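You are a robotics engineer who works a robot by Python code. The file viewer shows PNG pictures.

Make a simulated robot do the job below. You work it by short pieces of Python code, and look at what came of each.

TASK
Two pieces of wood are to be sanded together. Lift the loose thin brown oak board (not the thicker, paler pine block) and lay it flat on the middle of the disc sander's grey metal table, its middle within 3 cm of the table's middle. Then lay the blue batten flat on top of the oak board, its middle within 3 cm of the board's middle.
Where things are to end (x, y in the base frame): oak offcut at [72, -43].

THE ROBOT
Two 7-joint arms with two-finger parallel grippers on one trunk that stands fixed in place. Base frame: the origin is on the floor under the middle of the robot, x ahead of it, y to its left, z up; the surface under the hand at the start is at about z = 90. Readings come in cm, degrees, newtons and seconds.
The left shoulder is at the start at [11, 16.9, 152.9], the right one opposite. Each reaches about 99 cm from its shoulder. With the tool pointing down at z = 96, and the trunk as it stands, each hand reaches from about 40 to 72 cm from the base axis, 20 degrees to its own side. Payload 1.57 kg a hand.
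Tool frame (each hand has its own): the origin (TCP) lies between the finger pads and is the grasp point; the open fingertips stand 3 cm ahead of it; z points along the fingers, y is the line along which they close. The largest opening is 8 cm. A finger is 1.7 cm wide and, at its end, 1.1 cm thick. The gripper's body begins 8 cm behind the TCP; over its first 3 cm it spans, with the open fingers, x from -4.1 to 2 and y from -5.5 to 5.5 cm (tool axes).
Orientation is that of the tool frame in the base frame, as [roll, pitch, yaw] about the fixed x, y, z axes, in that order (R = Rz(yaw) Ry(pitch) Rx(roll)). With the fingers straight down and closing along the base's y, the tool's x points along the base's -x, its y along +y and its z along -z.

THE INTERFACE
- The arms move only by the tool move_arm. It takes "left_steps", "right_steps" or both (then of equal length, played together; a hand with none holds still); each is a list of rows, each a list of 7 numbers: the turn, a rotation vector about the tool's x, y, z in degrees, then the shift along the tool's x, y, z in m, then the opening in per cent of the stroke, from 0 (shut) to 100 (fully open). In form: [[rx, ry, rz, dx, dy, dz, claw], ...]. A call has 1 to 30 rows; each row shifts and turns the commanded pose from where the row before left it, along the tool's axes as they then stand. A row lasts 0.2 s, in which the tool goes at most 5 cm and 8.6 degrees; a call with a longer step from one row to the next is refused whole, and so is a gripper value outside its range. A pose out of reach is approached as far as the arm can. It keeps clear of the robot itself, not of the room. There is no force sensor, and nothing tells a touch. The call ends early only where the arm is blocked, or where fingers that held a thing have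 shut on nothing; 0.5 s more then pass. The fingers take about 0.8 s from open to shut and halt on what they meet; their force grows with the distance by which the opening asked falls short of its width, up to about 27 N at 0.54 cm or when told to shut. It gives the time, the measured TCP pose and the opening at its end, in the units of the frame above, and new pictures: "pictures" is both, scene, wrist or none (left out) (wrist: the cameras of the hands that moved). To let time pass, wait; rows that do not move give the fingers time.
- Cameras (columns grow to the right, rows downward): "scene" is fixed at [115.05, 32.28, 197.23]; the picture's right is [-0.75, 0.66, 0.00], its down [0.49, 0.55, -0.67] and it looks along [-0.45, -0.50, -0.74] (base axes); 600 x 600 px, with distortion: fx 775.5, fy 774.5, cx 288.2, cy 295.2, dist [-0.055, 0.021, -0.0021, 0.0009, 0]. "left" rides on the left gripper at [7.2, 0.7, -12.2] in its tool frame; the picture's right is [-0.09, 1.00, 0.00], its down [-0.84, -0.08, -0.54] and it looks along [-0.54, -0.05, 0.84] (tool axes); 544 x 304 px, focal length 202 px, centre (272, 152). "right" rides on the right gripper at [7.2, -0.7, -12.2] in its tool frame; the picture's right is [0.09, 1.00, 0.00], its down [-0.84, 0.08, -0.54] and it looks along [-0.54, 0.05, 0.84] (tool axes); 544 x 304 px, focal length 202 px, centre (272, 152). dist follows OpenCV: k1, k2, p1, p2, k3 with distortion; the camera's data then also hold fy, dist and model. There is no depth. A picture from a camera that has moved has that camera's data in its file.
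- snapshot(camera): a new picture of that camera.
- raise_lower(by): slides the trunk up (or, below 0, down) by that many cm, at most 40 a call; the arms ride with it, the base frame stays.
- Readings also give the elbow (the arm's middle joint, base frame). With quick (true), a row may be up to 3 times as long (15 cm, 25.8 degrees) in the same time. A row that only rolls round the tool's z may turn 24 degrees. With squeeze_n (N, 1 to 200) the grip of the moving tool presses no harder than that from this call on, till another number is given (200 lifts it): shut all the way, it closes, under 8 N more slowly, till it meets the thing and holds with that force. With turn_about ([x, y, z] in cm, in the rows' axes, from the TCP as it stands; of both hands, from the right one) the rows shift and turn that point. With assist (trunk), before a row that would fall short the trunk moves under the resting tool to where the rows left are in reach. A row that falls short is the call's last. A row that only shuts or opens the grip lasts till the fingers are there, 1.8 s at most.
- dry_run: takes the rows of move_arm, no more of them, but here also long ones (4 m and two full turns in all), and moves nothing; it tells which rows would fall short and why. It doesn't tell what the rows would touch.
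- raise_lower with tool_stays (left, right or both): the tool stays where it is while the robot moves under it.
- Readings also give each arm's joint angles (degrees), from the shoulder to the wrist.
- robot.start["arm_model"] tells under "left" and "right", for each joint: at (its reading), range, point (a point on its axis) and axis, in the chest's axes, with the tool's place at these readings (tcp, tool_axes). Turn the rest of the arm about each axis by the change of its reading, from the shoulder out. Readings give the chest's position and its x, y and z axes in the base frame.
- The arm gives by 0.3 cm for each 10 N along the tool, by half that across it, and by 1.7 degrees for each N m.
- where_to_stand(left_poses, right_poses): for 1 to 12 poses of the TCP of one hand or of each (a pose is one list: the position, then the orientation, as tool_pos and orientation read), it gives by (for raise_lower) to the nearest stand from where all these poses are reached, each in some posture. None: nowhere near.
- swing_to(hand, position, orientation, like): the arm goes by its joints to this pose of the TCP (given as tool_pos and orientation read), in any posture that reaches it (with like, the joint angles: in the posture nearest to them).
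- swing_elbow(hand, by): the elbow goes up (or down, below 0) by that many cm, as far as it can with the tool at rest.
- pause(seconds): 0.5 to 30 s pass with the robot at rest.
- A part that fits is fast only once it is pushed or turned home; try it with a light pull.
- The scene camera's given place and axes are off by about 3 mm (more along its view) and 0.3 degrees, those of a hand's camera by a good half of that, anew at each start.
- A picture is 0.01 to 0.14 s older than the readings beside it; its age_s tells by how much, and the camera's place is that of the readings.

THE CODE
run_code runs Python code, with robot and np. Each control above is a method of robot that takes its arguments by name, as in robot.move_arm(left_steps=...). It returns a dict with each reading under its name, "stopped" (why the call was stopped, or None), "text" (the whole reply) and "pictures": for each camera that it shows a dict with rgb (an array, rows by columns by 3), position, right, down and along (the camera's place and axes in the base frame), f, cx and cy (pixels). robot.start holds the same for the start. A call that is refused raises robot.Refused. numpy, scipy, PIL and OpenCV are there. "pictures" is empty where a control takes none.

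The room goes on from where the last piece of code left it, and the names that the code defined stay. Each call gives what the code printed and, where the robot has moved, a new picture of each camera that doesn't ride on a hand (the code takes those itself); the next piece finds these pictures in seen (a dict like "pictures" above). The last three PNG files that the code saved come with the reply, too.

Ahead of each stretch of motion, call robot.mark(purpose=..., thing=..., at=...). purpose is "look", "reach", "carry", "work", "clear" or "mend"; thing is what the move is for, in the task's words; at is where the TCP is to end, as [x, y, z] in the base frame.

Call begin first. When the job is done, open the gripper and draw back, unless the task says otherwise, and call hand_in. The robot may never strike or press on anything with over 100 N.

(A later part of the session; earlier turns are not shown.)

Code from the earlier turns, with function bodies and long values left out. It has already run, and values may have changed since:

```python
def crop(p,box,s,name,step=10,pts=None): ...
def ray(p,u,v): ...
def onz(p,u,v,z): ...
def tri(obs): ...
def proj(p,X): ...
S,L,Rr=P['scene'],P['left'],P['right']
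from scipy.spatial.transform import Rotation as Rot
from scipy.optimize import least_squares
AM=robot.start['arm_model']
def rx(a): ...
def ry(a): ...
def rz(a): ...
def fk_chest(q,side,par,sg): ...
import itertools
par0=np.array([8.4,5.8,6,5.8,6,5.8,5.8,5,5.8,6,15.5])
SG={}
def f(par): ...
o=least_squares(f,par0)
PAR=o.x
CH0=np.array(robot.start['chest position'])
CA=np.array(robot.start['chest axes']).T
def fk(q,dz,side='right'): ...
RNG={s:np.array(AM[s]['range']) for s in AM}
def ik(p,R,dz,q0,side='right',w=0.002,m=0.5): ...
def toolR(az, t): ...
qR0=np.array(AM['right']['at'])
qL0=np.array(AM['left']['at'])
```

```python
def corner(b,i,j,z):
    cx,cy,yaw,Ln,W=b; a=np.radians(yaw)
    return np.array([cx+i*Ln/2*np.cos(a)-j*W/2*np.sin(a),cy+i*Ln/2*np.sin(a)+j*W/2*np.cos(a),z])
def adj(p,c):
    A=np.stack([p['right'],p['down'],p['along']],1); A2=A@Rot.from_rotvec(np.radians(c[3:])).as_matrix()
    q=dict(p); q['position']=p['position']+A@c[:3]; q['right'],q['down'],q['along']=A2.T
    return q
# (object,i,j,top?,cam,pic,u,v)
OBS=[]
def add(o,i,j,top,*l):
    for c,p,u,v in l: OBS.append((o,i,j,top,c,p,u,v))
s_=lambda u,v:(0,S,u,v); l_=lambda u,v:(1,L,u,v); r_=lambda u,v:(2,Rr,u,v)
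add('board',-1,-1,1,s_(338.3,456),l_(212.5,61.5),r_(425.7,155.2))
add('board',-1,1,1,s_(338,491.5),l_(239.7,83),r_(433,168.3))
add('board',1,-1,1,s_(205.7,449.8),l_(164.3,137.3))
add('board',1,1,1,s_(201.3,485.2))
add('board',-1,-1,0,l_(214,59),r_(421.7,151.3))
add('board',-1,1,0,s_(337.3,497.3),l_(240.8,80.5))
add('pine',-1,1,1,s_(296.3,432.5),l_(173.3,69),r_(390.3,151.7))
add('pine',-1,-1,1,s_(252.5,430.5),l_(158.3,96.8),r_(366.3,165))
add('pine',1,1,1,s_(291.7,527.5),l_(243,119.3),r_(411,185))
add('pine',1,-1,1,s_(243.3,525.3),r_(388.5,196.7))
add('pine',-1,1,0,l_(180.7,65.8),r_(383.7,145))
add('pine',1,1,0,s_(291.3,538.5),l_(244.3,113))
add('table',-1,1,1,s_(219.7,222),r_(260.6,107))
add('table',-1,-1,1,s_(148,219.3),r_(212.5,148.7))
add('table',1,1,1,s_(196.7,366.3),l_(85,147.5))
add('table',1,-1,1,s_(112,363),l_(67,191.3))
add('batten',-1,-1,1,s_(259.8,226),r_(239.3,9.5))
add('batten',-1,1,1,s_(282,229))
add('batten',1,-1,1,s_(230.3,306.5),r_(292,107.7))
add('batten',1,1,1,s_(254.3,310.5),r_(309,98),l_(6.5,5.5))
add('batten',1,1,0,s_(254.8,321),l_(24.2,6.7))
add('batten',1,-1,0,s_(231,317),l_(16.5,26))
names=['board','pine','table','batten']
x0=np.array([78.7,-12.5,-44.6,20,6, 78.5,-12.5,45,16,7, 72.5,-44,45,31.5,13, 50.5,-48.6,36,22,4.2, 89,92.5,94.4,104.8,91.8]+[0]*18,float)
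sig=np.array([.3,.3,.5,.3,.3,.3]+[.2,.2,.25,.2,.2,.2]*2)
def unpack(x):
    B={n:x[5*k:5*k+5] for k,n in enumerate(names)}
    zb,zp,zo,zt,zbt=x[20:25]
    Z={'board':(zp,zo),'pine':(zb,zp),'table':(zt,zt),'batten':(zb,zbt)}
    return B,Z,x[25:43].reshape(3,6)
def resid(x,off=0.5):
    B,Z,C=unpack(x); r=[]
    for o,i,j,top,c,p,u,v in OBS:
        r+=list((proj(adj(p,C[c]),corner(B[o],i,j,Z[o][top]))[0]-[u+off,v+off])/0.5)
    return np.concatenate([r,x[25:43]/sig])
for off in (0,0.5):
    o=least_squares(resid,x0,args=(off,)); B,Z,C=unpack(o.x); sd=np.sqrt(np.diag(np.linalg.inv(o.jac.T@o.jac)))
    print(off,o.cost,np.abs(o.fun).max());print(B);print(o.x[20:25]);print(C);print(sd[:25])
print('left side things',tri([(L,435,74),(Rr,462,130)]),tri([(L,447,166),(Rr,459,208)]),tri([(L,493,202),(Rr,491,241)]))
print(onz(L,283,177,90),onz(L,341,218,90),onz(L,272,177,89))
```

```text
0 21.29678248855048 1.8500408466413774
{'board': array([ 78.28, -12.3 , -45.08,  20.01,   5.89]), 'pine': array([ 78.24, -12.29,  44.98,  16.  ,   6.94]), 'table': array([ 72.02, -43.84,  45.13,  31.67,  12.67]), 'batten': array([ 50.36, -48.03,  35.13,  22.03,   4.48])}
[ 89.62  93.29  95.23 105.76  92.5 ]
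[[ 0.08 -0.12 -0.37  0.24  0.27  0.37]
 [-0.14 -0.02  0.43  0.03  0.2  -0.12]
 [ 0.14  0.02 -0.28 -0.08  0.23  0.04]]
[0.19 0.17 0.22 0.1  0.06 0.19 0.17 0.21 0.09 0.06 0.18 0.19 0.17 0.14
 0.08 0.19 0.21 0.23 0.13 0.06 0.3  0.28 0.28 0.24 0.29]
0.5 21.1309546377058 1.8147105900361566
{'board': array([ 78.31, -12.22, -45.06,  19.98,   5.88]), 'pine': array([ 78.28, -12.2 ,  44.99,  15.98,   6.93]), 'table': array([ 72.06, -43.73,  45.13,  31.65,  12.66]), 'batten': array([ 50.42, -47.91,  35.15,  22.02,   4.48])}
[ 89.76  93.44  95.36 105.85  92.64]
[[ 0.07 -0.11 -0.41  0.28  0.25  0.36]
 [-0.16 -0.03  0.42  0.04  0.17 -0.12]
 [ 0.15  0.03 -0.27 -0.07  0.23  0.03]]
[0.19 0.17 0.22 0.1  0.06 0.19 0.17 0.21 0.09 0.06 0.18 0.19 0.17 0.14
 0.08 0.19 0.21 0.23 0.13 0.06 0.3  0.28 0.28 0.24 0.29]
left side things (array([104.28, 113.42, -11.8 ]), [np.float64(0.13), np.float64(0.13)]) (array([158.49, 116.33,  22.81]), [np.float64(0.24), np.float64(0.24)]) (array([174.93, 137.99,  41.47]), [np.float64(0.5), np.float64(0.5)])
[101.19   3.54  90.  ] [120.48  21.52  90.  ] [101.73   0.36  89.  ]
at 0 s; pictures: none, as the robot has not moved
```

```python
X1=o.x.copy()
def margin(p,R,dz,q0):
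    d=p[:2]-np.array([11.1,-16.9]); d=np.append(d/np.linalg.norm(d),0)
    q,e=ik(p+d*4,R,dz,q0,w=0.0003)
    return 4-e
qs=np.array([0,30,0,0,0,-25,0.])
for nm,tip,az in [('pick',[78.3,-12.2,94.2],-45),('pick off1',[77.6,-11.5,94.2],-45),
                  ('place',[71.2,-42.7,106.6],45),('place',[71.2,-42.7,106.6],40),('place',[71.2,-42.7,106.6],35),
                  ('above',[71.2,-42.7,112],45),('above',[71.2,-42.7,112],40)]:
    for t in (20,25,30,35):
        R=toolR(az,t); p=np.array(tip)-3*R[:,2]
        print(nm,az,t,[round(float(margin(p,R,dz,qs)),1) for dz in (-3,-6,-9,-12,-15)])
rng=np.random.default_rng(0)
for t in (0,15,25,30,35):
    R=toolR(35.1,t); p=np.array([50.4,-47.9,90.9])-3*R[:,2]
    for dz in (-3,-6,-9,-12):
        sols=[]
        for k in range(6):
            q,e=ik(p,R,dz,qR0 if k==0 else rng.uniform(RNG['right'][:,0],RNG['right'][:,1])*0.7)
            sols.append((round(e,1),q))
        b=min(sols,key=lambda s:s[0])
        print('batten',t,dz,sols[0][0],sols[0][1].round(),b[0],b[1].round())
```

```text
pick -45 20 [-0.5, 0.1, 0.6, 1.0, 1.2]
pick -45 25 [0.3, 0.9, 1.4, 1.8, 2.1]
pick -45 30 [0.9, 1.6, 2.1, 2.6, 2.9]
pick -45 35 [1.3, 2.1, 2.7, 3.2, 3.6]
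pick off1 -45 20 [-0.0, 0.6, 1.0, 1.4, 1.7]
pick off1 -45 25 [0.7, 1.3, 1.8, 2.3, 2.5]
pick off1 -45 30 [1.3, 2.0, 2.5, 3.0, 3.3]
pick off1 -45 35 [1.7, 2.5, 3.1, 3.6, 4.0]
place 45 20 [0.5, 0.6, 0.6, 0.5, 0.3]
place 45 25 [0.8, 1.0, 1.0, 0.9, 0.7]
place 45 30 [1.1, 1.2, 1.3, 1.3, 1.1]
place 45 35 [1.2, 1.4, 1.5, 1.5, 1.4]
place 40 20 [1.1, 1.2, 1.2, 1.1, 0.9]
place 40 25 [1.6, 1.7, 1.8, 1.7, 1.5]
place 40 30 [2.0, 2.2, 2.2, 2.2, 2.0]
place 40 35 [2.2, 2.5, 2.6, 2.6, 2.5]
place 35 20 [1.7, 1.8, 1.8, 1.7, 1.5]
place 35 25 [2.3, 2.5, 2.5, 2.4, 2.2]
place 35 30 [2.9, 3.1, 3.1, 3.1, 2.9]
place 35 35 [3.3, 3.5, 3.6, 3.7, 3.5]
above 45 20 [0.6, 0.5, 0.3, -0.0, -0.4]
above 45 25 [1.0, 0.9, 0.8, 0.5, 0.1]
above 45 30 [1.3, 1.3, 1.2, 0.9, 0.6]
above 45 35 [1.5, 1.6, 1.5, 1.3, 1.0]
above 40 20 [1.2, 1.1, 0.9, 0.6, 0.2]
above 40 25 [1.8, 1.7, 1.5, 1.2, 0.9]
above 40 30 [2.2, 2.2, 2.1, 1.8, 1.5]
above 40 35 [2.6, 2.6, 2.5, 2.3, 2.0]
batten 0 -3 0.0 [-12.  32.  35.  -8.  -7. -20. -91.] 0.0 [-12.  32.  35.  -8.  -7. -20. -91.]
batten 0 -6 0.2 [ -7.  36.  35. -11. -23. -18. -85.] 0.0 [  5.  13.  30.  16.  47. -38. -63.]
batten 0 -9 1.3 [ -9.  36.  35.  -9. -21. -21. -86.] 0.0 [ -1.  13.  34.  15.  52. -38. -64.]
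batten 0 -12 1.6 [ -6.  16.  35.  13.  46. -38. -70.] 1.6 [ -6.  16.  35.  13.  46. -38. -70.]
batten 15 -3 0.0 [   3.   35.   35.  -13.   -1.  -16. -107.] 0.0 [   3.   35.   35.  -13.   -1.  -16. -107.]
batten 15 -6 1.0 [   3.   36.   35.  -12.   -5.  -18. -104.] 0.0 [ 79.  11. -30.  19. 144.  38.  88.]
batten 15 -9 2.2 [   1.   36.   35.  -10.   -5.  -21. -103.] 0.0 [ 25.  13.  25.  20.  60. -38. -61.]
batten 15 -12 3.2 [  -0.   36.   35.   -8.   -5.  -24. -102.] 0.0 [ 11.  13.  35.  17.  73. -37. -63.]
batten 25 -3 0.0 [   8.   34.   35.  -12.   15.  -19. -122.] 0.0 [   8.   34.   35.  -12.   15.  -19. -122.]
batten 25 -6 0.6 [  11.   36.   35.  -13.    5.  -18. -117.] 0.0 [  9.  10.  35.  13. -98.  33. 105.]
batten 25 -9 2.0 [   9.   36.   35.  -11.    5.  -21. -115.] 0.0 [ 40.  13.  17.  21.  59. -38. -65.]
batten 25 -12 3.1 [   7.   36.   35.   -9.    4.  -24. -112.] 0.0 [ 17.  12.  35.  17.  83. -36. -67.]
batten 30 -3 0.0 [   8.   32.   35.  -11.   24.  -21. -127.] 0.0 [   8.   32.   35.  -11.   24.  -21. -127.]
batten 30 -6 0.1 [  14.   36.   35.  -14.   10.  -18. -124.] 0.0 [  97.   36.  -35.  -14.   69.  -16. -115.]
batten 30 -9 1.5 [  12.   36.   35.  -12.    9.  -21. -121.] 0.0 [ 29.  12.  27.  18.  77. -35. -69.]
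batten 30 -12 2.7 [  11.   36.   35.  -10.    9.  -24. -118.] 0.0 [  31.   12.   27.   19. -101.   36.  114.]
batten 35 -3 0.0 [   8.   30.   35.   -9.   34.  -24. -131.] 0.0 [   8.   30.   35.   -9.   34.  -24. -131.]
batten 35 -6 0.0 [  15.   35.   35.  -13.   19.  -21. -130.] 0.0 [  15.   35.   35.  -13.   19.  -21. -130.]
batten 35 -9 0.9 [  16.   36.   35.  -13.   13.  -21. -126.] 0.0 [-78.  -9.  35. -16. -25.  38.  82.]
batten 35 -12 2.2 [  14.   36.   35.  -11.   13.  -24. -123.] 0.0 [ 34.  12.  26.  19. -99.  36. 112.]
at 0 s; pictures: none, as the robot has not moved
```

```python
B,Z,C=unpack(X1)
Sa=adj(S,C[0])
TC=np.array([72.1,-43.6,0]); UA=np.array([np.cos(np.radians(45.1)),np.sin(np.radians(45.1)),0]); UN=np.array([UA[1],-UA[0],0])
def tf(X): X=np.array(X)-TC; return np.stack([X@UA,X@UN,X[...,2]],-1)
for uv in [(122,194),(108,203),(98,235),(95,275),(98,310),(106,338),(135,215),(141,240)]:
    o_,d=ray(Sa,*uv); k=(6.7-(o_-TC)@UN)/(d@UN); print(uv,tf(o_+k*d))
def pose(r,side='right'):
    return np.array(r[side+'_tool_pos'],float),Rot.from_euler('xyz',r[side+'_orientation'],degrees=True).as_matrix()
def rows(p,R,path,claw):
    out=[]
    for k,(p2,R2) in enumerate(path):
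        c=claw[k] if np.ndim(claw) else claw
        out.append([float(v) for v in [*np.degrees(Rot.from_matrix(R.T@R2).as_rotvec()),*(R.T@(p2-p)/100),c]]); p,R=p2,R2
    return out
def stepmax(rw): rw=np.array(rw); return np.linalg.norm(rw[:,:3],axis=1).max().round(1),(np.linalg.norm(rw[:,3:6],axis=1).max()*100).round(1)
def tp(tip,az,t): R=toolR(az,t); return np.array(tip,float)-3*R[:,2],R
cur=robot.start
p0,R0=pose(cur)
for t in (30,35):
    path=[tp([68,-32,117],-22,t/2),tp([76,-11,104],-45,t),tp([78.3,-12.2,94.3],-45,t),tp([78,-13,104],-45,t),tp([75,-28,112],0,t),tp([71.2,-42.7,111],45,t),tp([71.2,-42.7,106.8],45,t)]
    r=robot.dry_run(right_steps=rows(p0,R0,path,100)); print(t,r['text'])
print(r.keys())
```

```text
(122, 194) [ -5.47   6.7  120.66]
(108, 203) [  1.46   6.7  124.84]
(98, 235) [  8.14   6.7  124.84]
(95, 275) [ 12.73   6.7  121.7 ]
(98, 310) [ 14.9    6.7  116.93]
(106, 338) [ 14.83   6.7  110.68]
(135, 215) [ -9.85   6.7  112.47]
(141, 240) [-10.47   6.7  106.21]
30 right hand would fall short: row 1, 2, 3, 4, 5, 6 (row 1: joint 2, 3, 6 at its end (1 is at the shoulder); short by 22.0 cm and 24.0 degrees; the last pose is in reach with the trunk moved by -5.0 cm; with assist the robot looks for a place from which the rows are in reach)
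35 right hand would fall short: row 1, 2, 3, 4, 5, 6 (row 1: joint 2, 3, 6 at its end (1 is at the shoulder); short by 22.3 cm and 27.0 degrees; another posture of the arm reaches the last pose; with assist the robot looks for a place from which the rows are in reach)
dict_keys(['stopped', 'text', 'right hand would fall short', 'pictures'])
at 0 s; pictures: scene
```

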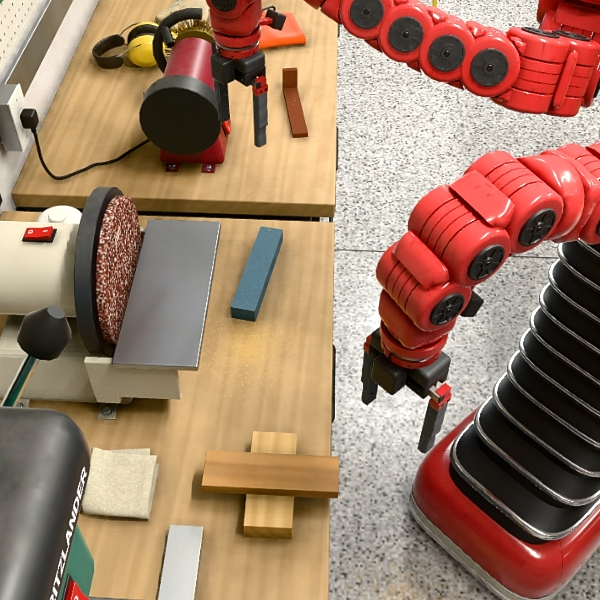

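```python
dz=-5
def track(path,q,dz,m=0.5,side='right',show=True):
    for p,R in path:
        q,e=ik(p,R,dz,q,side=side,m=m)
        if show: print((p+3*R[:,2]).round(1),tf(p+3*R[:,2]).round(1),round(e,1),q.round())
    return q
pre=tp([76.2,-10.1,102],-45,30)
qpre,e=ik(*pre,dz,qs);print(qpre,e)
for s in np.linspace(0,1,9):
    p,R,a=fk(qR0+(qpre-qR0)*s,dz); print((p+3*R[:,2]),tf(p+3*R[:,2]),Rot.from_matrix(R).as_euler('xyz',degrees=True))
path=[pre,tp([78.3,-12.2,94.3],-45,30),tp([78.3,-12.5,100],-45,30),tp([77.5,-16,107],-35,30),tp([76,-22,111],-15,30),tp([74.5,-29,112.5],5,30),tp([72.5,-37,112.5],28,30),tp([71.2,-42.7,111],44,30),tp([71.2,-42.7,106.8],44,30),
 tp([70,-43.5,112],44,30),tp([64,-43.5,112],42,30),tp([57,-44,108],38,30),tp([52,-46,100],35,30),tp([50.4,-47.9,91],35,30)]
q=track(path,qpre,dz)
```

```text
[-47.16  24.06  19.94   6.87 -13.05 -28.68  54.32] 0.002623696364992355
[ 51.15 -49.2  118.59] [-18.76 -10.89 118.59] [ 180.      0.13 -179.98]
[ 55.8  -47.31 118.07] [-14.14  -8.93 118.07] [-173.81    0.55  173.25]
[ 60.47 -44.46 117.23] [ -8.82  -7.63 117.23] [-168.66    3.43  167.21]
[ 64.93 -40.63 115.98] [ -2.95  -7.18 115.98] [-165.22    8.07  161.98]
[ 68.96 -35.85 114.24] [  3.27  -7.7  114.24] [-163.86   13.67  157.3 ]
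[ 72.3  -30.23 111.98] [  9.61  -9.29 111.98] [-164.76   19.42  152.68]
[ 74.74 -23.93 109.18] [ 15.8  -12.01 109.18] [-167.94   24.52  147.61]
[ 76.09 -17.14 105.84] [ 21.56 -15.85 105.84] [-173.22   28.26  141.7 ]
[ 76.2 -10.1 102. ] [ 26.62 -20.74 102.  ] [-180.   30.  135.]
[ 76.2 -10.1 102. ] [ 26.6 -20.7 102. ] 0.0 [-47.  24.  20.   7. -13. -29.  54.]
[ 78.3 -12.2  94.3] [ 26.6 -17.8  94.3] 0.0 [-26.  25.   7.   3. -23. -23.  63.]
[ 78.3 -12.5 100. ] [ 26.4 -17.6 100. ] 0.0 [-37.  25.  14.   5. -18. -26.  55.]
[ 77.5 -16.  107. ] [ 23.4 -15.7 107. ] 0.0 [-52.  25.  29.   7.  -3. -28.  33.]
[ 76. -22. 111.] [ 18.1 -12.5 111. ] 0.0 [-42.  20.  35.  14.  31. -33.  12.]
[ 74.5 -29.  112.5] [ 12.   -8.6 112.5] 0.0 [-26.  20.  35.  14.  48. -34. -16.]
[ 72.5 -37.  112.5] [  5.   -4.4 112.5] 0.0 [ -3.  25.  25.  11.  44. -36. -53.]
[ 71.2 -42.7 111. ] [  0.   -1.3 111. ] 0.0 [ 25.  30.   9.   4.  31. -34. -79.]
[ 71.2 -42.7 106.8] [  0.   -1.3 106.8] 0.0 [ 26.  29.   8.   4.  31. -33. -81.]
[ 70.  -43.5 112. ] [ -1.4  -1.6 112. ] 0.0 [ 23.  30.  11.   5.  32. -36. -79.]
[ 64.  -43.5 112. ] [ -5.6  -5.8 112. ] 0.0 [ -4.  29.  32.   6.  37. -38. -87.]
[ 57. -44. 108.] [-10.9 -10.4 108. ] 3.6 [ -4.  27.  35.   6.  42. -38. -91.]
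[ 52. -46. 100.] [-15.9 -12.5 100. ] 0.0 [ 18.  12.  35.  17.  90. -35. -64.]
[ 50.4 -47.9  91. ] [-18.4 -12.3  91. ] 0.0 [ 19.  10.  31.  15.  80. -32. -76.]
at 0 s; pictures: none, as the robot has not moved
```

```python
robot.mark(purpose='reach',thing='oak board',at=[77.2,-11.1,96.9])
cur=robot.raise_lower(by=-5); print(cur['text'])
def getq(r,side='right'): return np.array(r[side+'_joint angles'],float)
def getdz(r): return r['chest position'][2]-CH0[2]
for s in ('left','right'): print(fk(getq(cur,s),getdz(cur),s)[0],pose(cur,s)[0])
def ease(n): s=np.arange(1,n+1)/n; return 0.5*s+0.5*(3*s**2-2*s**3)
def jpath(start,q0,goal,q1,dz,n,side='right'):
    # joint-space line, with the model's error at both ends blended out
    a=fk(q0,dz,side);b=fk(q1,dz,side)
    e0=start[0]-a[0];e1=goal[0]-b[0]
    r0=Rot.from_matrix(start[1]@a[1].T).as_rotvec();r1=Rot.from_matrix(goal[1]@b[1].T).as_rotvec()
    out=[]
    for s in ease(n):
        p,R,_=fk(q0+(q1-q0)*s,dz,side)
        out.append((p+e0*(1-s)+e1*s,Rot.from_rotvec(r0*(1-s)+r1*s).as_matrix()@R))
    return out
dz=getdz(cur)
pa=jpath(pose(cur),getq(cur),pre,qpre,dz,14)
rw=rows(*pose(cur),pa,100);print(stepmax(rw))
ql=getq(cur,'left'); ql1=ql+[20,0,0,0,0,0,0]
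gl=fk(ql1,dz,'left')[:2]; gl=(gl[0]+pose(cur,'left')[0]-fk(ql,dz,'left')[0],gl[1]);print(gl[0])
lw=rows(*pose(cur,'left'),jpath(pose(cur,'left'),ql,gl,ql1,dz,8,'left'),100);print(stepmax(lw))
Z0=[0,0,0,0,0,0,100]
print(robot.dry_run(right_steps=rw,left_steps=lw+[Z0]*6)['text'])
rw2=rows(*pose(cur),pa+path[1:9],100)
print(robot.dry_run(right_steps=rw2,left_steps=lw+[Z0]*14)['text'])
```

```text
time: 1.3
left_tool_pos: [71.43, 3.17, 117.13]
left_orientation: [179.9, -0.1, -179.8]
left_gripper_width: 7.98
left_joint angles: [-12.2, 34.7, -0.5, 1.0, 0.1, -36.1, 13.3]
left_elbow: [51.98, 7.83, 141.9]
right_tool_pos: [51.43, -49.46, 121.4]
right_orientation: [179.8, -0.1, -179.9]
right_gripper_width: 7.98
right_joint angles: [-18.9, 37.2, 35.4, 5.9, -23.4, -39.6, -62.3]
right_elbow: [42.33, -32.49, 143.28]
trunk travel left (down, up): [-79.2, 9.8]
chest position: [0.35, 0.04, 139.48]
chest axes: [[1.0, 0.0, -0.0032], [0.0, 1.0, 0.0008], [0.0032, -0.0008, 1.0]]
[ 71.03   3.34 117.33] [ 71.43   3.17 117.13]
[ 51.09 -49.3  121.68] [ 51.43 -49.46 121.4 ]
(np.float64(5.4), np.float64(5.0))
[ 72.49  24.48 117.13]
(np.float64(3.1), np.float64(3.3))
every row is in reach
every row is in reach
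at 1 s; pictures: scene
```

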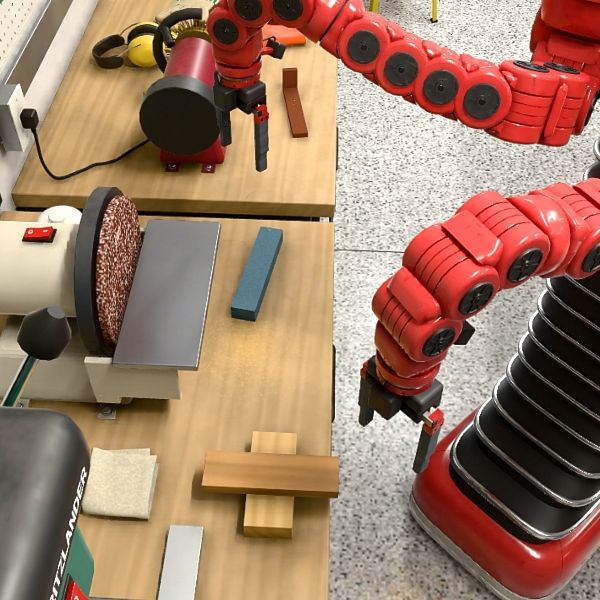

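```python
P1={c:robot.snapshot(camera=c)['pictures'][c] for c in ('left','right','scene')}; cur1=cur
n=16
pa=jpath(pose(cur),getq(cur),pre,qpre,dz,n)
pa=[(p+np.array([0,0,1.5*np.sin(np.pi*s**2)]),R) for (p,R),s in zip(pa,ease(n))]
rw=rows(*pose(cur),pa,100);print(stepmax(rw))
lw2=lw+[Z0]*(n-8)
d=robot.dry_run(right_steps=rw,left_steps=lw2)['text'];print(d)
if d.startswith('every'):
    robot.mark(purpose='reach',thing='oak board',at=[77.2,-11.1,96.9])
    cur=robot.move_arm(right_steps=rw,left_steps=lw2,pictures='both');print(cur['text'])
    P2=cur['pictures'];cur2=cur
    print(pre[0])
    crop(P2['right'],(0,0,544,304),2,'a.png',step=50)
    crop(P2['left'],(0,0,544,304),2,'b.png',step=50)
```

```text
(np.float64(4.8), np.float64(4.3))
every row is in reach
time: 5.9
left_tool_pos: [72.08, 24.73, 117.23]
left_orientation: [179.9, -0.3, -159.8]
left_gripper_width: 7.98
left_joint angles: [7.4, 37.1, -0.1, -2.8, 0.2, -33.4, 13.0]
left_elbow: [52.64, 22.26, 144.33]
right_tool_pos: [74.93, -9.14, 104.61]
right_orientation: [-179.8, 30.5, 135.2]
right_gripper_width: 7.98
right_joint angles: [-49.5, 23.5, 21.4, 7.4, -11.6, -29.0, 53.9]
right_elbow: [46.09, -2.51, 125.21]
left joints allow a turn about the tool's z of: [180.0, -160.0]
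right joints allow a turn about the tool's z of: [110.0, -220.0]
trunk travel left (down, up): [-79.2, 9.8]
chest position: [0.4, 0.1, 139.36]
chest axes: [[1.0, 0.0, -0.0033], [0.0, 1.0, -0.0006], [0.0033, 0.0006, 1.0]]
[ 75.14  -9.04 104.6 ]
at 6 s; pictures: scene, a.png, b.png
```

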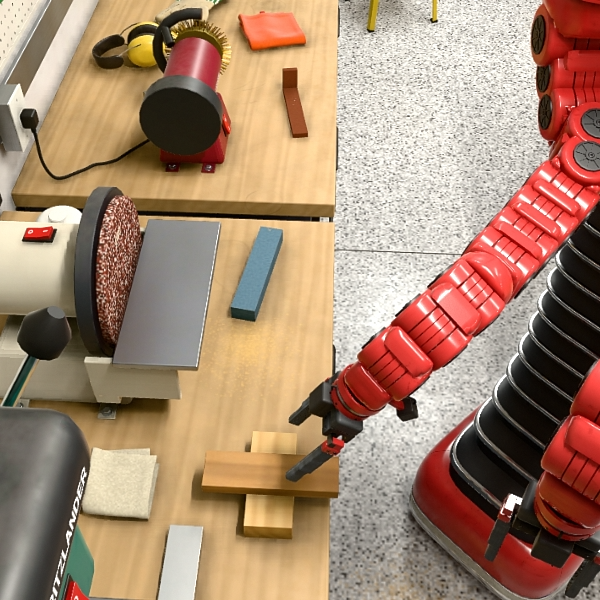

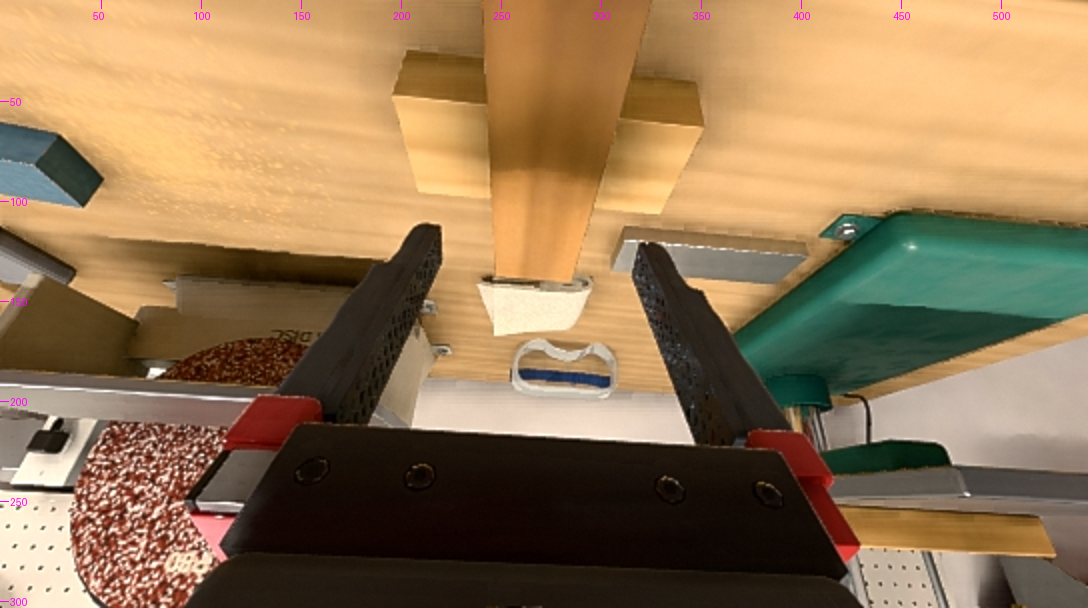

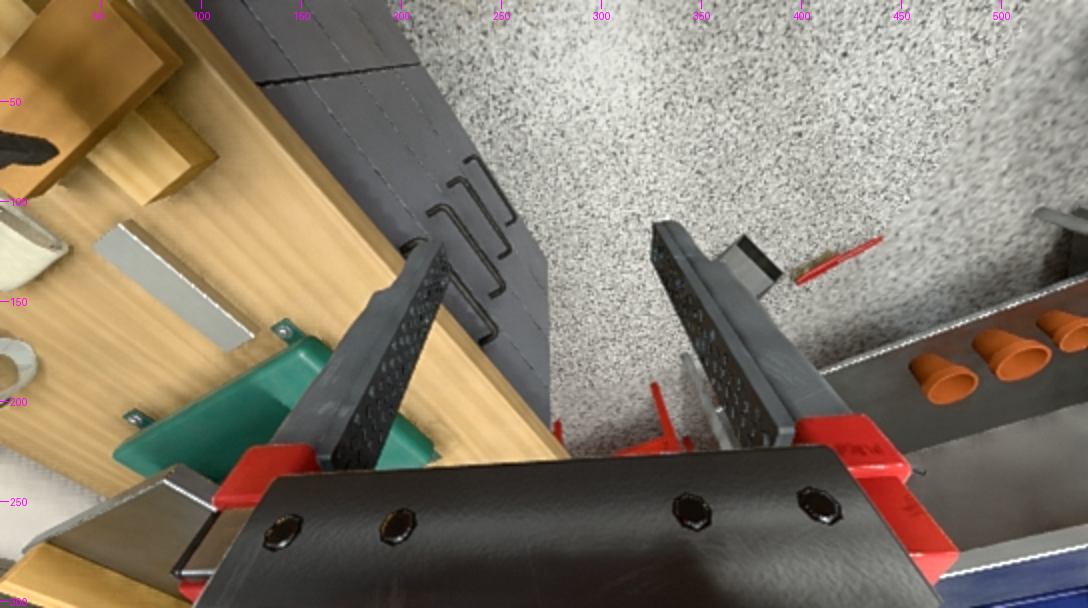

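```python
def allc(B,Z,ns=names): return np.array([corner(B[n],i,j,z) for n in ns for i in(-1,1) for j in(-1,1) for z in Z[n]])
R2=P2['right'];L2=P2['left']
crop(R2,(180,0,370,150),6,'a.png',pts=proj(adj(R2,C[2]),allc(B,Z)))
crop(R2,(0,50,170,230),6,'b.png',pts=proj(adj(R2,C[2]),allc(B,Z)))
crop(L2,(0,0,130,120),8,'c.png',pts=proj(adj(L2,C[1]),allc(B,Z)))
```

```text
at 6 s; pictures: a.png, b.png, c.png
```

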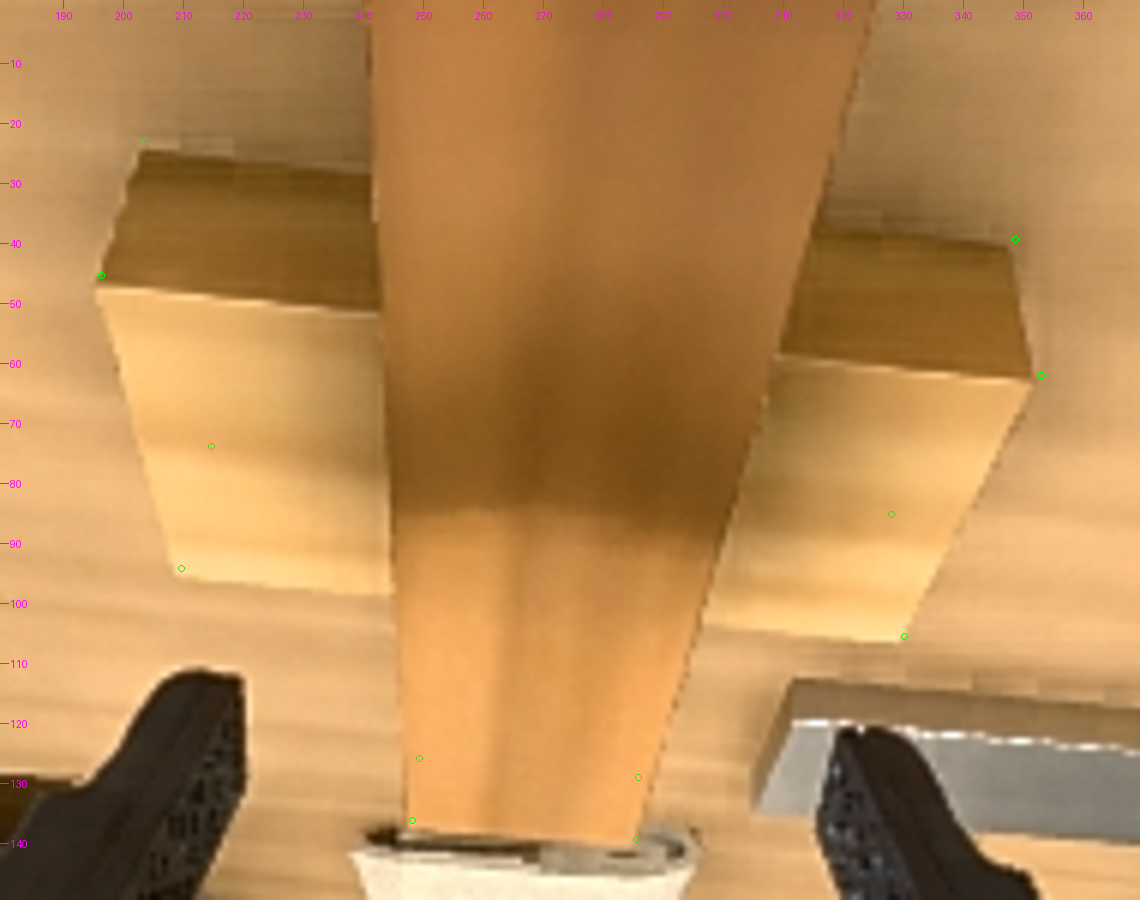

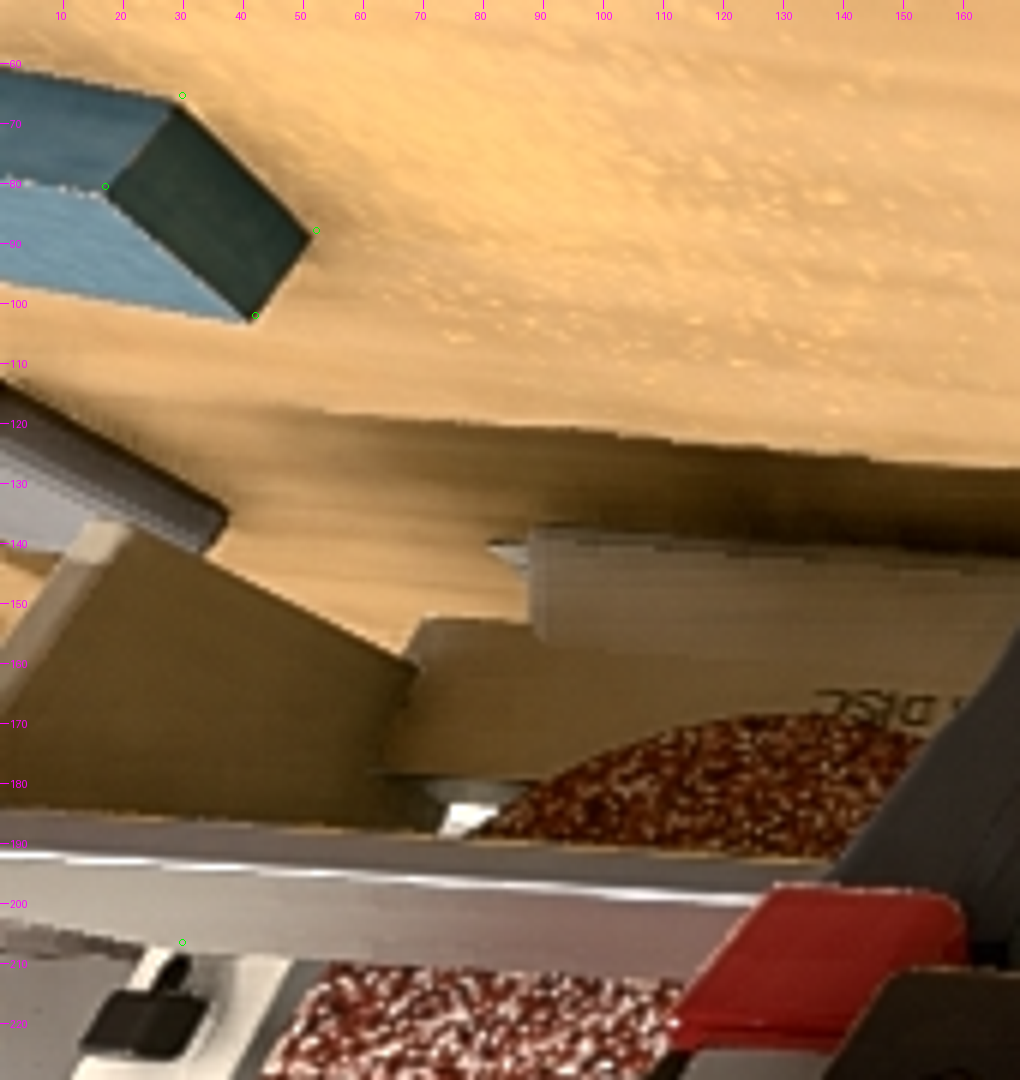

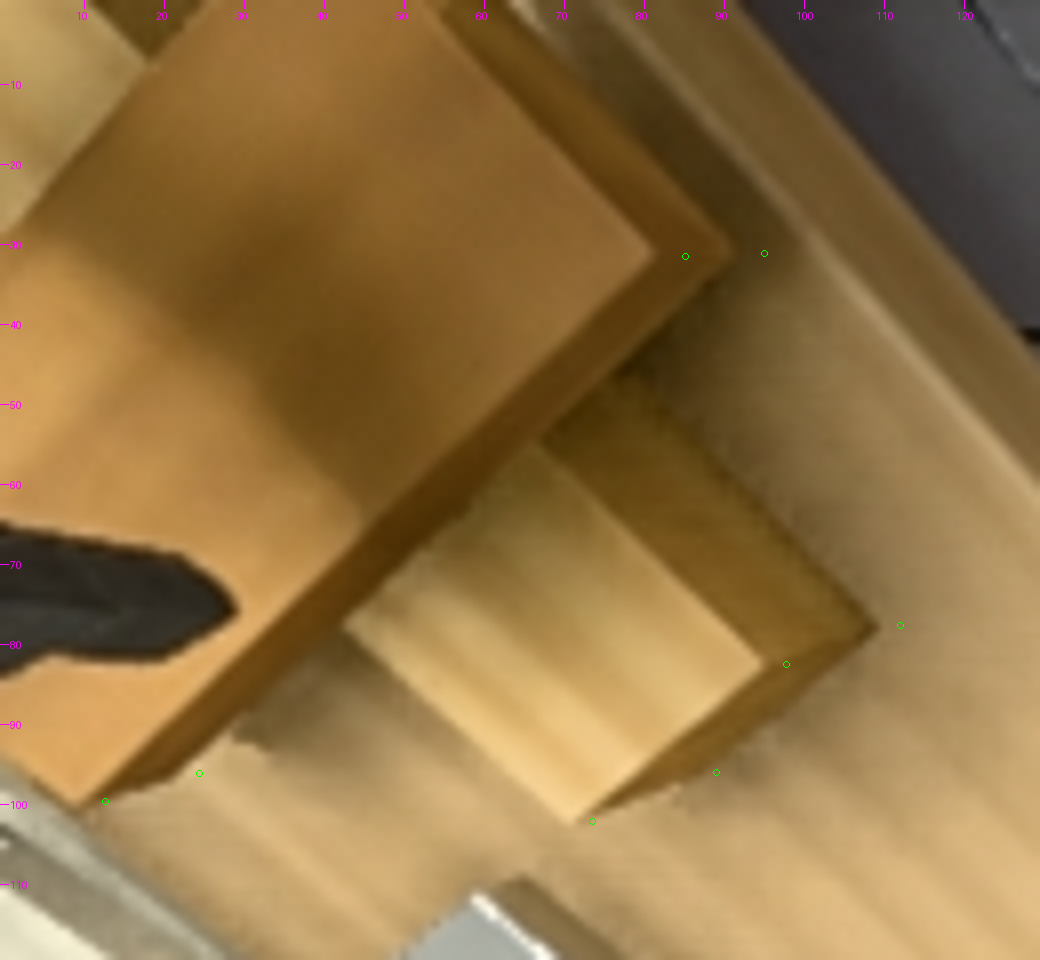

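```python
r2=lambda u,v:(2,R2,u,v); l2=lambda u,v:(1,L2,u,v)
add('pine',-1,1,0,r2(203,24.3)); add('pine',-1,1,1,r2(195.7,47)); add('pine',-1,-1,1,r2(208.5,95.3))
add('pine',1,1,0,r2(347.5,40.5),l2(109.3,77.7)); add('pine',1,1,1,r2(351.7,63),l2(95,82.3)); add('pine',1,-1,1,r2(329.3,106.5),l2(71,102.3))
add('board',1,-1,1,r2(247.2,137.3)); add('board',1,1,1,r2(285.5,140.5),l2(9.5,100)); add('board',-1,1,1,l2(81.3,31.3)); add('board',-1,1,0,l2(91.5,31)); add('board',1,1,0,l2(22,96.2))
add('batten',1,1,0,r2(29,66)); add('batten',1,1,1,r2(16.8,81.5)); add('batten',1,-1,0,r2(51.7,88.7)); add('batten',1,-1,1,r2(41.3,103.3))
# edge points: (object, corner a, corner b, top, cam, pic, u, v)
EDG=[('table',(-1,1),(1,1),1,2,R2,20,192.7),('table',(-1,1),(1,1),1,2,R2,110,198.3),('table',(-1,-1),(1,-1),1,2,R2,60,210),('table',(-1,-1),(1,-1),1,2,R2,110,212.6),
     ('board',(-1,-1),(1,-1),1,2,R2,241,5),('board',(-1,1),(1,1),1,2,R2,324.5,5)]
def resid2(x,off=0.5):
    B,Z,C=unpack(x); r=[]
    for o,a,b,top,c,p,u,v in EDG:
        pp=adj(p,C[c]); o_,d=ray(pp,u+off,v+off)
        nrm=np.cross(corner(B[o],*a,Z[o][top])-o_,corner(B[o],*b,Z[o][top])-o_); nrm/=np.linalg.norm(nrm)
        r.append(nrm@d*p['f']/0.5)
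    return np.concatenate([resid(x,off),r])
for off in (0,0.5):
    o=least_squares(resid2,X1,args=(off,),loss='soft_l1'); B,Z,C=unpack(o.x); sd=np.sqrt(np.diag(np.linalg.inv(o.jac.T@o.jac)))
    print(off,o.cost,np.abs(o.fun).max());print(B);print(o.x[20:25]);print(C);print(sd[:25])
X2=o.x.copy()
p,R=pose(cur)
F=np.array([[x,y,z] for x in(-.85,.85) for y in(-4,4,-5.1,5.1) for z in (3,0)])
crop(R2,(170,90,380,230),5,'a.png',pts=proj(adj(R2,C[2]),p+F@R.T)-.5)
crop(P2['scene'],(275,385,365,495),9,'b.png',pts=proj(adj(P2['scene'],C[0]),p+F@R.T)-.5)
crop(L2,(0,50,60,100),14,'c.png',pts=proj(adj(L2,C[1]),p+F@R.T)-.5)
```

```text
0 30.28517562583039 2.6678888312538835
{'board': array([ 78.66, -12.34, -45.25,  19.88,   5.91]), 'pine': array([ 78.63, -12.33,  44.68,  15.91,   6.89]), 'table': array([ 72.23, -43.66,  44.83,  31.5 ,  12.63]), 'batten': array([ 50.77, -47.69,  34.84,  21.92,   4.47])}
[ 90.05  93.76  95.74 106.08  92.89]
[[-0.11 -0.21 -0.04  0.17  0.29  0.71]
 [-0.13  0.3   0.67 -0.23 -0.04  0.09]
 [ 0.34  0.25 -0.11 -0.27  0.2   0.32]]
[0.11 0.14 0.16 0.07 0.05 0.11 0.13 0.16 0.04 0.05 0.11 0.15 0.19 0.12
 0.08 0.13 0.13 0.22 0.1  0.05 0.26 0.26 0.26 0.26 0.27]
0.5 28.962751944709805 2.6231763320786676
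{'board': array([ 78.64, -12.29, -45.18,  19.86,   5.9 ]), 'pine': array([ 78.61, -12.27,  44.7 ,  15.89,   6.89]), 'table': array([ 72.23, -43.6 ,  44.87,  31.49,  12.63]), 'batten': array([ 50.77, -47.64,  34.87,  21.93,   4.47])}
[ 90.12  93.82  95.81 106.13  92.96]
[[-0.11 -0.19 -0.05  0.22  0.26  0.67]
 [-0.19  0.23  0.66 -0.19 -0.05  0.06]
 [ 0.33  0.25 -0.13 -0.18  0.16  0.29]]
[0.11 0.14 0.16 0.07 0.05 0.11 0.14 0.16 0.04 0.05 0.11 0.15 0.19 0.12
 0.08 0.13 0.13 0.22 0.1  0.05 0.26 0.25 0.25 0.25 0.26]
at 6 s; pictures: a.png, b.png, c.png
```

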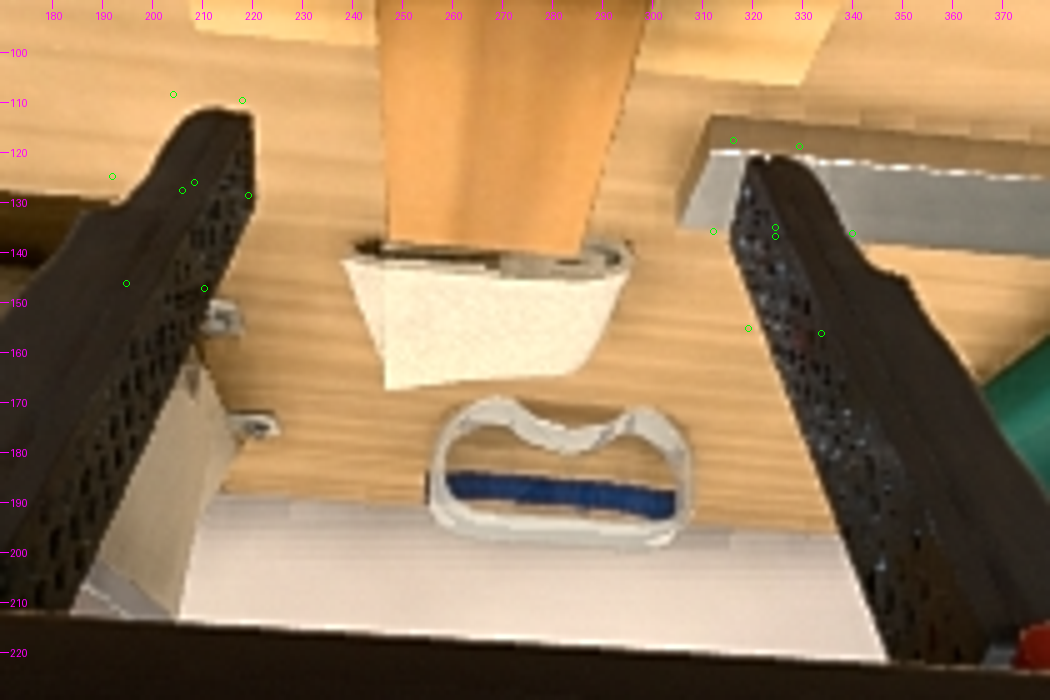

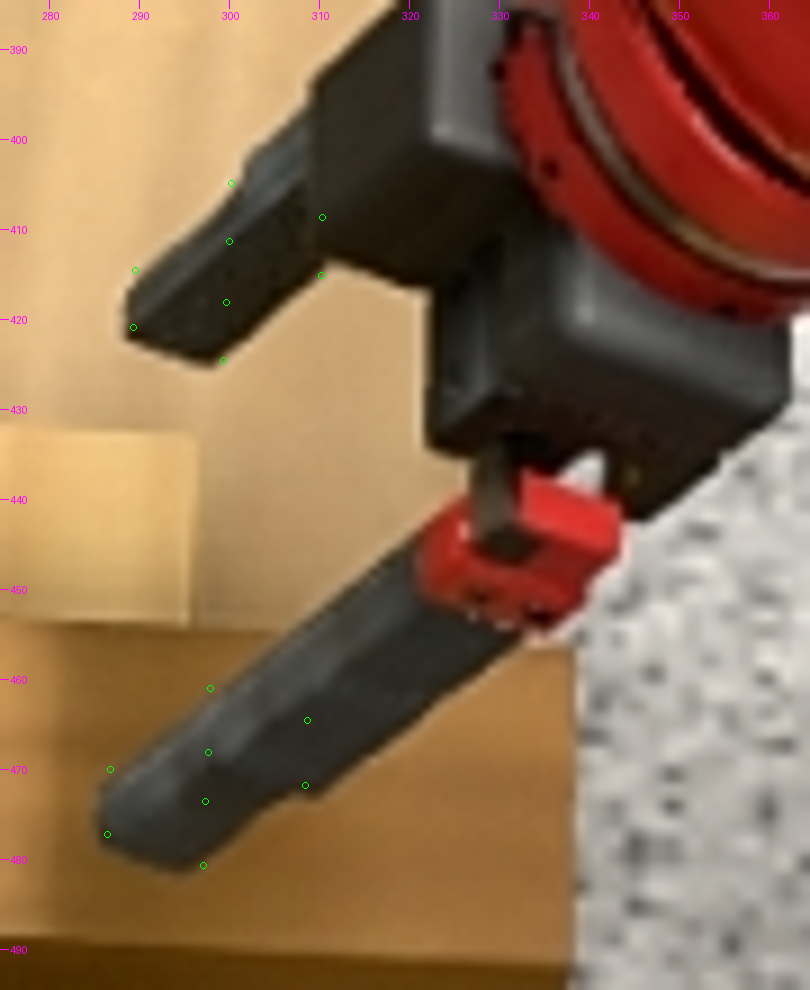

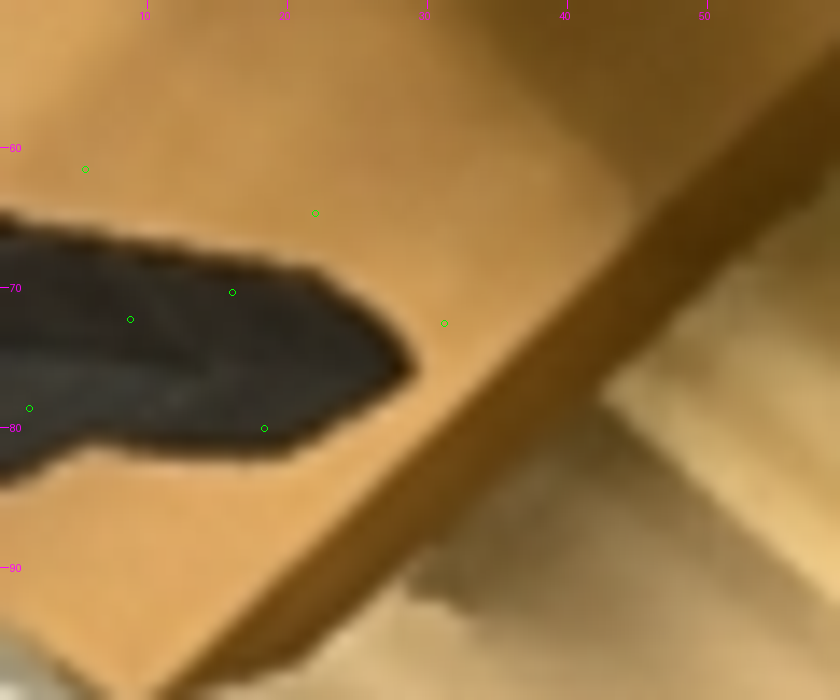

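```python
p2,Rt2=pose(cur2)
FIX=[(2,R2,p2+Rt2@[.85,-4,3],220,111.8),(2,R2,p2+Rt2@[-.85,-4,3],220.5,130.8),(2,R2,p2+Rt2@[.85,4,3],319,120.5),(2,R2,p2+Rt2@[-.85,4,3],315.3,138),
     (0,P2['scene'],p2+Rt2@[.85,-4,3],298.3,425.3),(0,P2['scene'],p2+Rt2@[-.85,-4,3],288.3,421.8)]
def resid3(x,off=0.5):
    B,Z,C=unpack(x)
    return np.concatenate([resid2(x,off)]+[(proj(adj(p,C[c]),X)[0]-[u+off,v+off])/0.5 for c,p,X,u,v in FIX])
o=least_squares(resid3,X2,loss='soft_l1'); X3=o.x.copy(); B,Z,C=unpack(X3);print(o.cost,B,o.x[20:25],C)
def lin(a,b,n,ez=True):
    rv=Rot.from_matrix(b[1]@a[1].T).as_rotvec()
    return [(a[0]+(b[0]-a[0])*s,Rot.from_rotvec(rv*s).as_matrix()@a[1]) for s in (ease(n) if ez else np.arange(1,n+1)/n)]
def tip(r): p,R=pose(r); return p+3*R[:,2]
g=tp([B['board'][0],B['board'][1],Z['board'][0]+0.8],B['board'][2],30)
rw=rows(*pose(cur),lin(pose(cur),g,5),100)
d=robot.dry_run(right_steps=rw)['text'];print(d,g[0],stepmax(rw))
if d.startswith('every') and abs(Z['board'][0]-93.75)<0.3:
    robot.mark(purpose='reach',thing='oak board',at=[float(v) for v in g[0]])
    cur=robot.move_arm(right_steps=rw,pictures='wrist');print(cur['text'],tip(cur))
    P3=cur['pictures'];cur3=cur
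    crop(P3['right'],(100,0,444,304),3,'a.png',step=50)
    P3['left']=robot.snapshot(camera='left')['pictures']['left']
    crop(P3['left'],(0,0,130,120),8,'c.png')
```

```text
35.45667179972094 {'board': array([ 78.47, -12.39, -45.16,  19.85,   5.9 ]), 'pine': array([ 78.44, -12.37,  44.73,  15.89,   6.88]), 'table': array([ 72.07, -43.74,  44.93,  31.5 ,  12.63]), 'batten': array([ 50.61, -47.79,  34.94,  21.97,   4.47])} [ 89.91  93.64  95.63 105.92  92.75] [[-0.   -0.32  0.14  0.18  0.23  0.61]
 [-0.31 -0.    0.76 -0.16 -0.05  0.06]
 [ 0.13  0.08 -0.09 -0.11  0.22  0.28]]
every row is in reach [ 77.41 -11.32  97.04] (np.float64(0.1), np.float64(2.0))
time: 7.4
left_tool_pos: [72.11, 24.66, 117.21]
left_orientation: [179.9, -0.3, -159.8]
left_gripper_width: 7.98
left_joint angles: [7.4, 37.0, -0.1, -2.7, 0.2, -33.5, 13.0]
left_elbow: [52.64, 22.26, 144.33]
right_tool_pos: [77.85, -10.96, 96.83]
right_orientation: [-179.9, 29.8, 134.8]
right_gripper_width: 7.98
right_joint angles: [-25.0, 26.2, 6.2, 0.7, -24.9, -22.3, 65.5]
right_elbow: [50.07, -4.78, 124.39]
right joints allow a turn about the tool's z of: [100.0, -240.0]
trunk travel left (down, up): [-79.2, 9.8]
chest position: [0.45, 0.12, 139.36]
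chest axes: [[1.0, 0.0002, -0.0037], [-0.0002, 1.0, -0.0007], [0.0037, 0.0007, 1.0]] [ 78.9  -12.02  94.23]
at 7 s; pictures: scene, a.png, c.png
```

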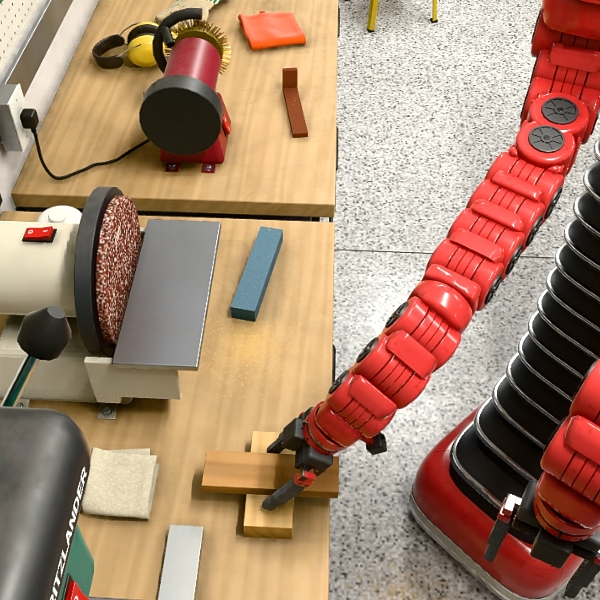

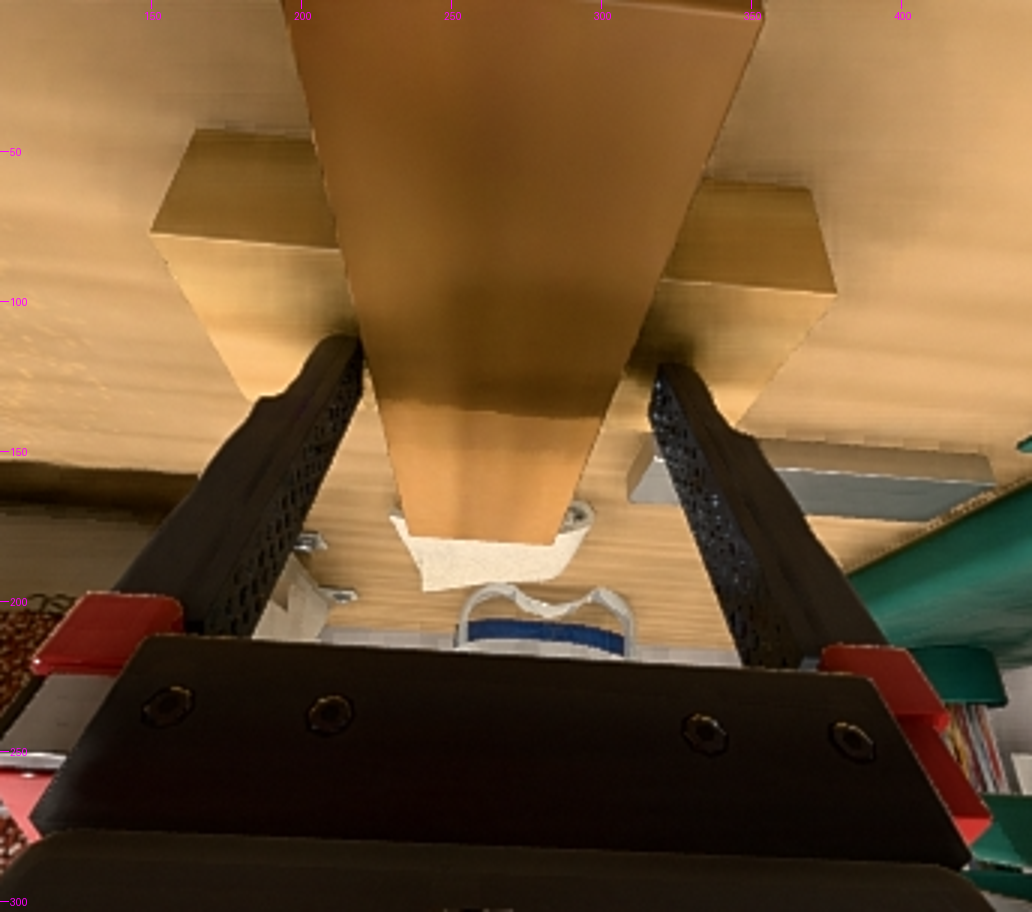

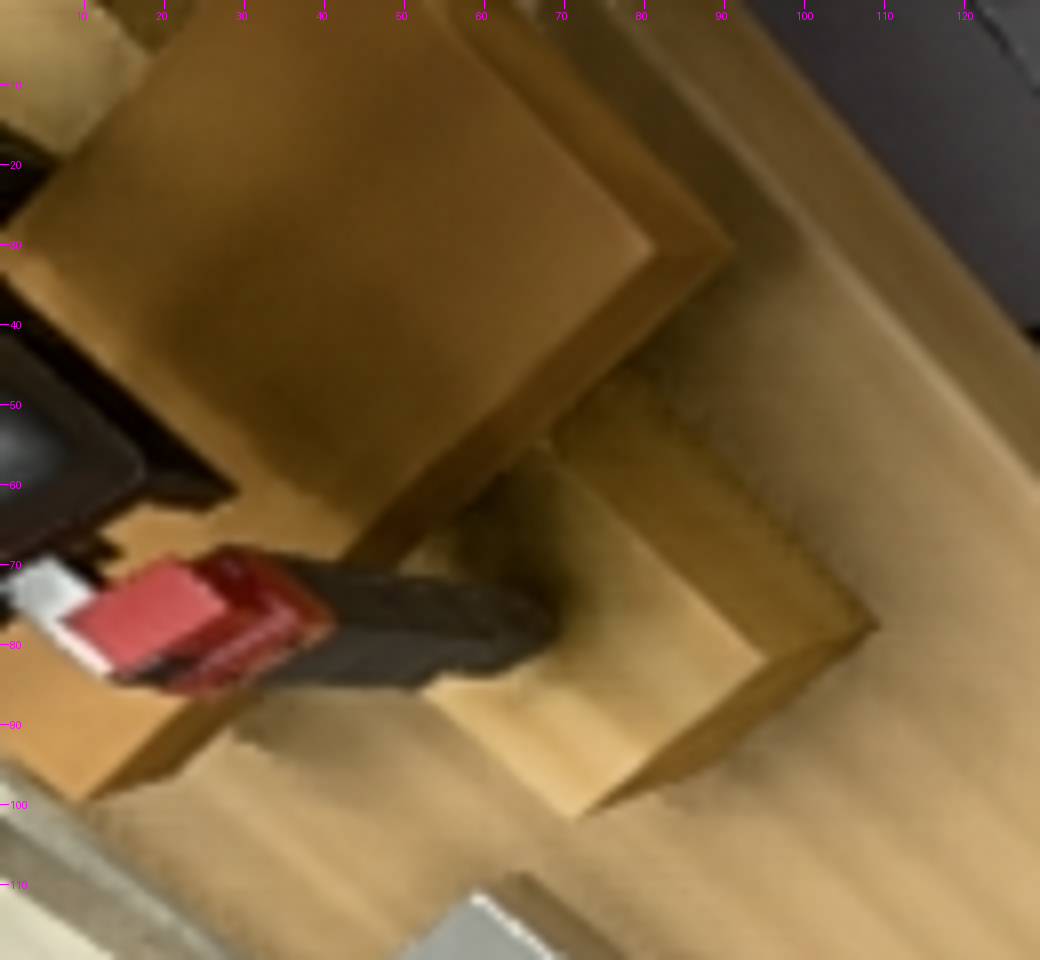

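```python
R3=robot.snapshot(camera='right')['pictures']['right'];print(R3['position'],P3['right']['position'],R3['along'],P3['right']['along'])
crop(R3,(140,0,390,200),4,'a.png',pts=proj(adj(R3,C[2]),allc(B,Z))-.5)
```

```text
[ 68.63  -2.7  103.84] [ 68.63  -2.7  103.84] [ 0.66 -0.59 -0.46] [ 0.66 -0.59 -0.46]
at 7 s; pictures: a.png
```

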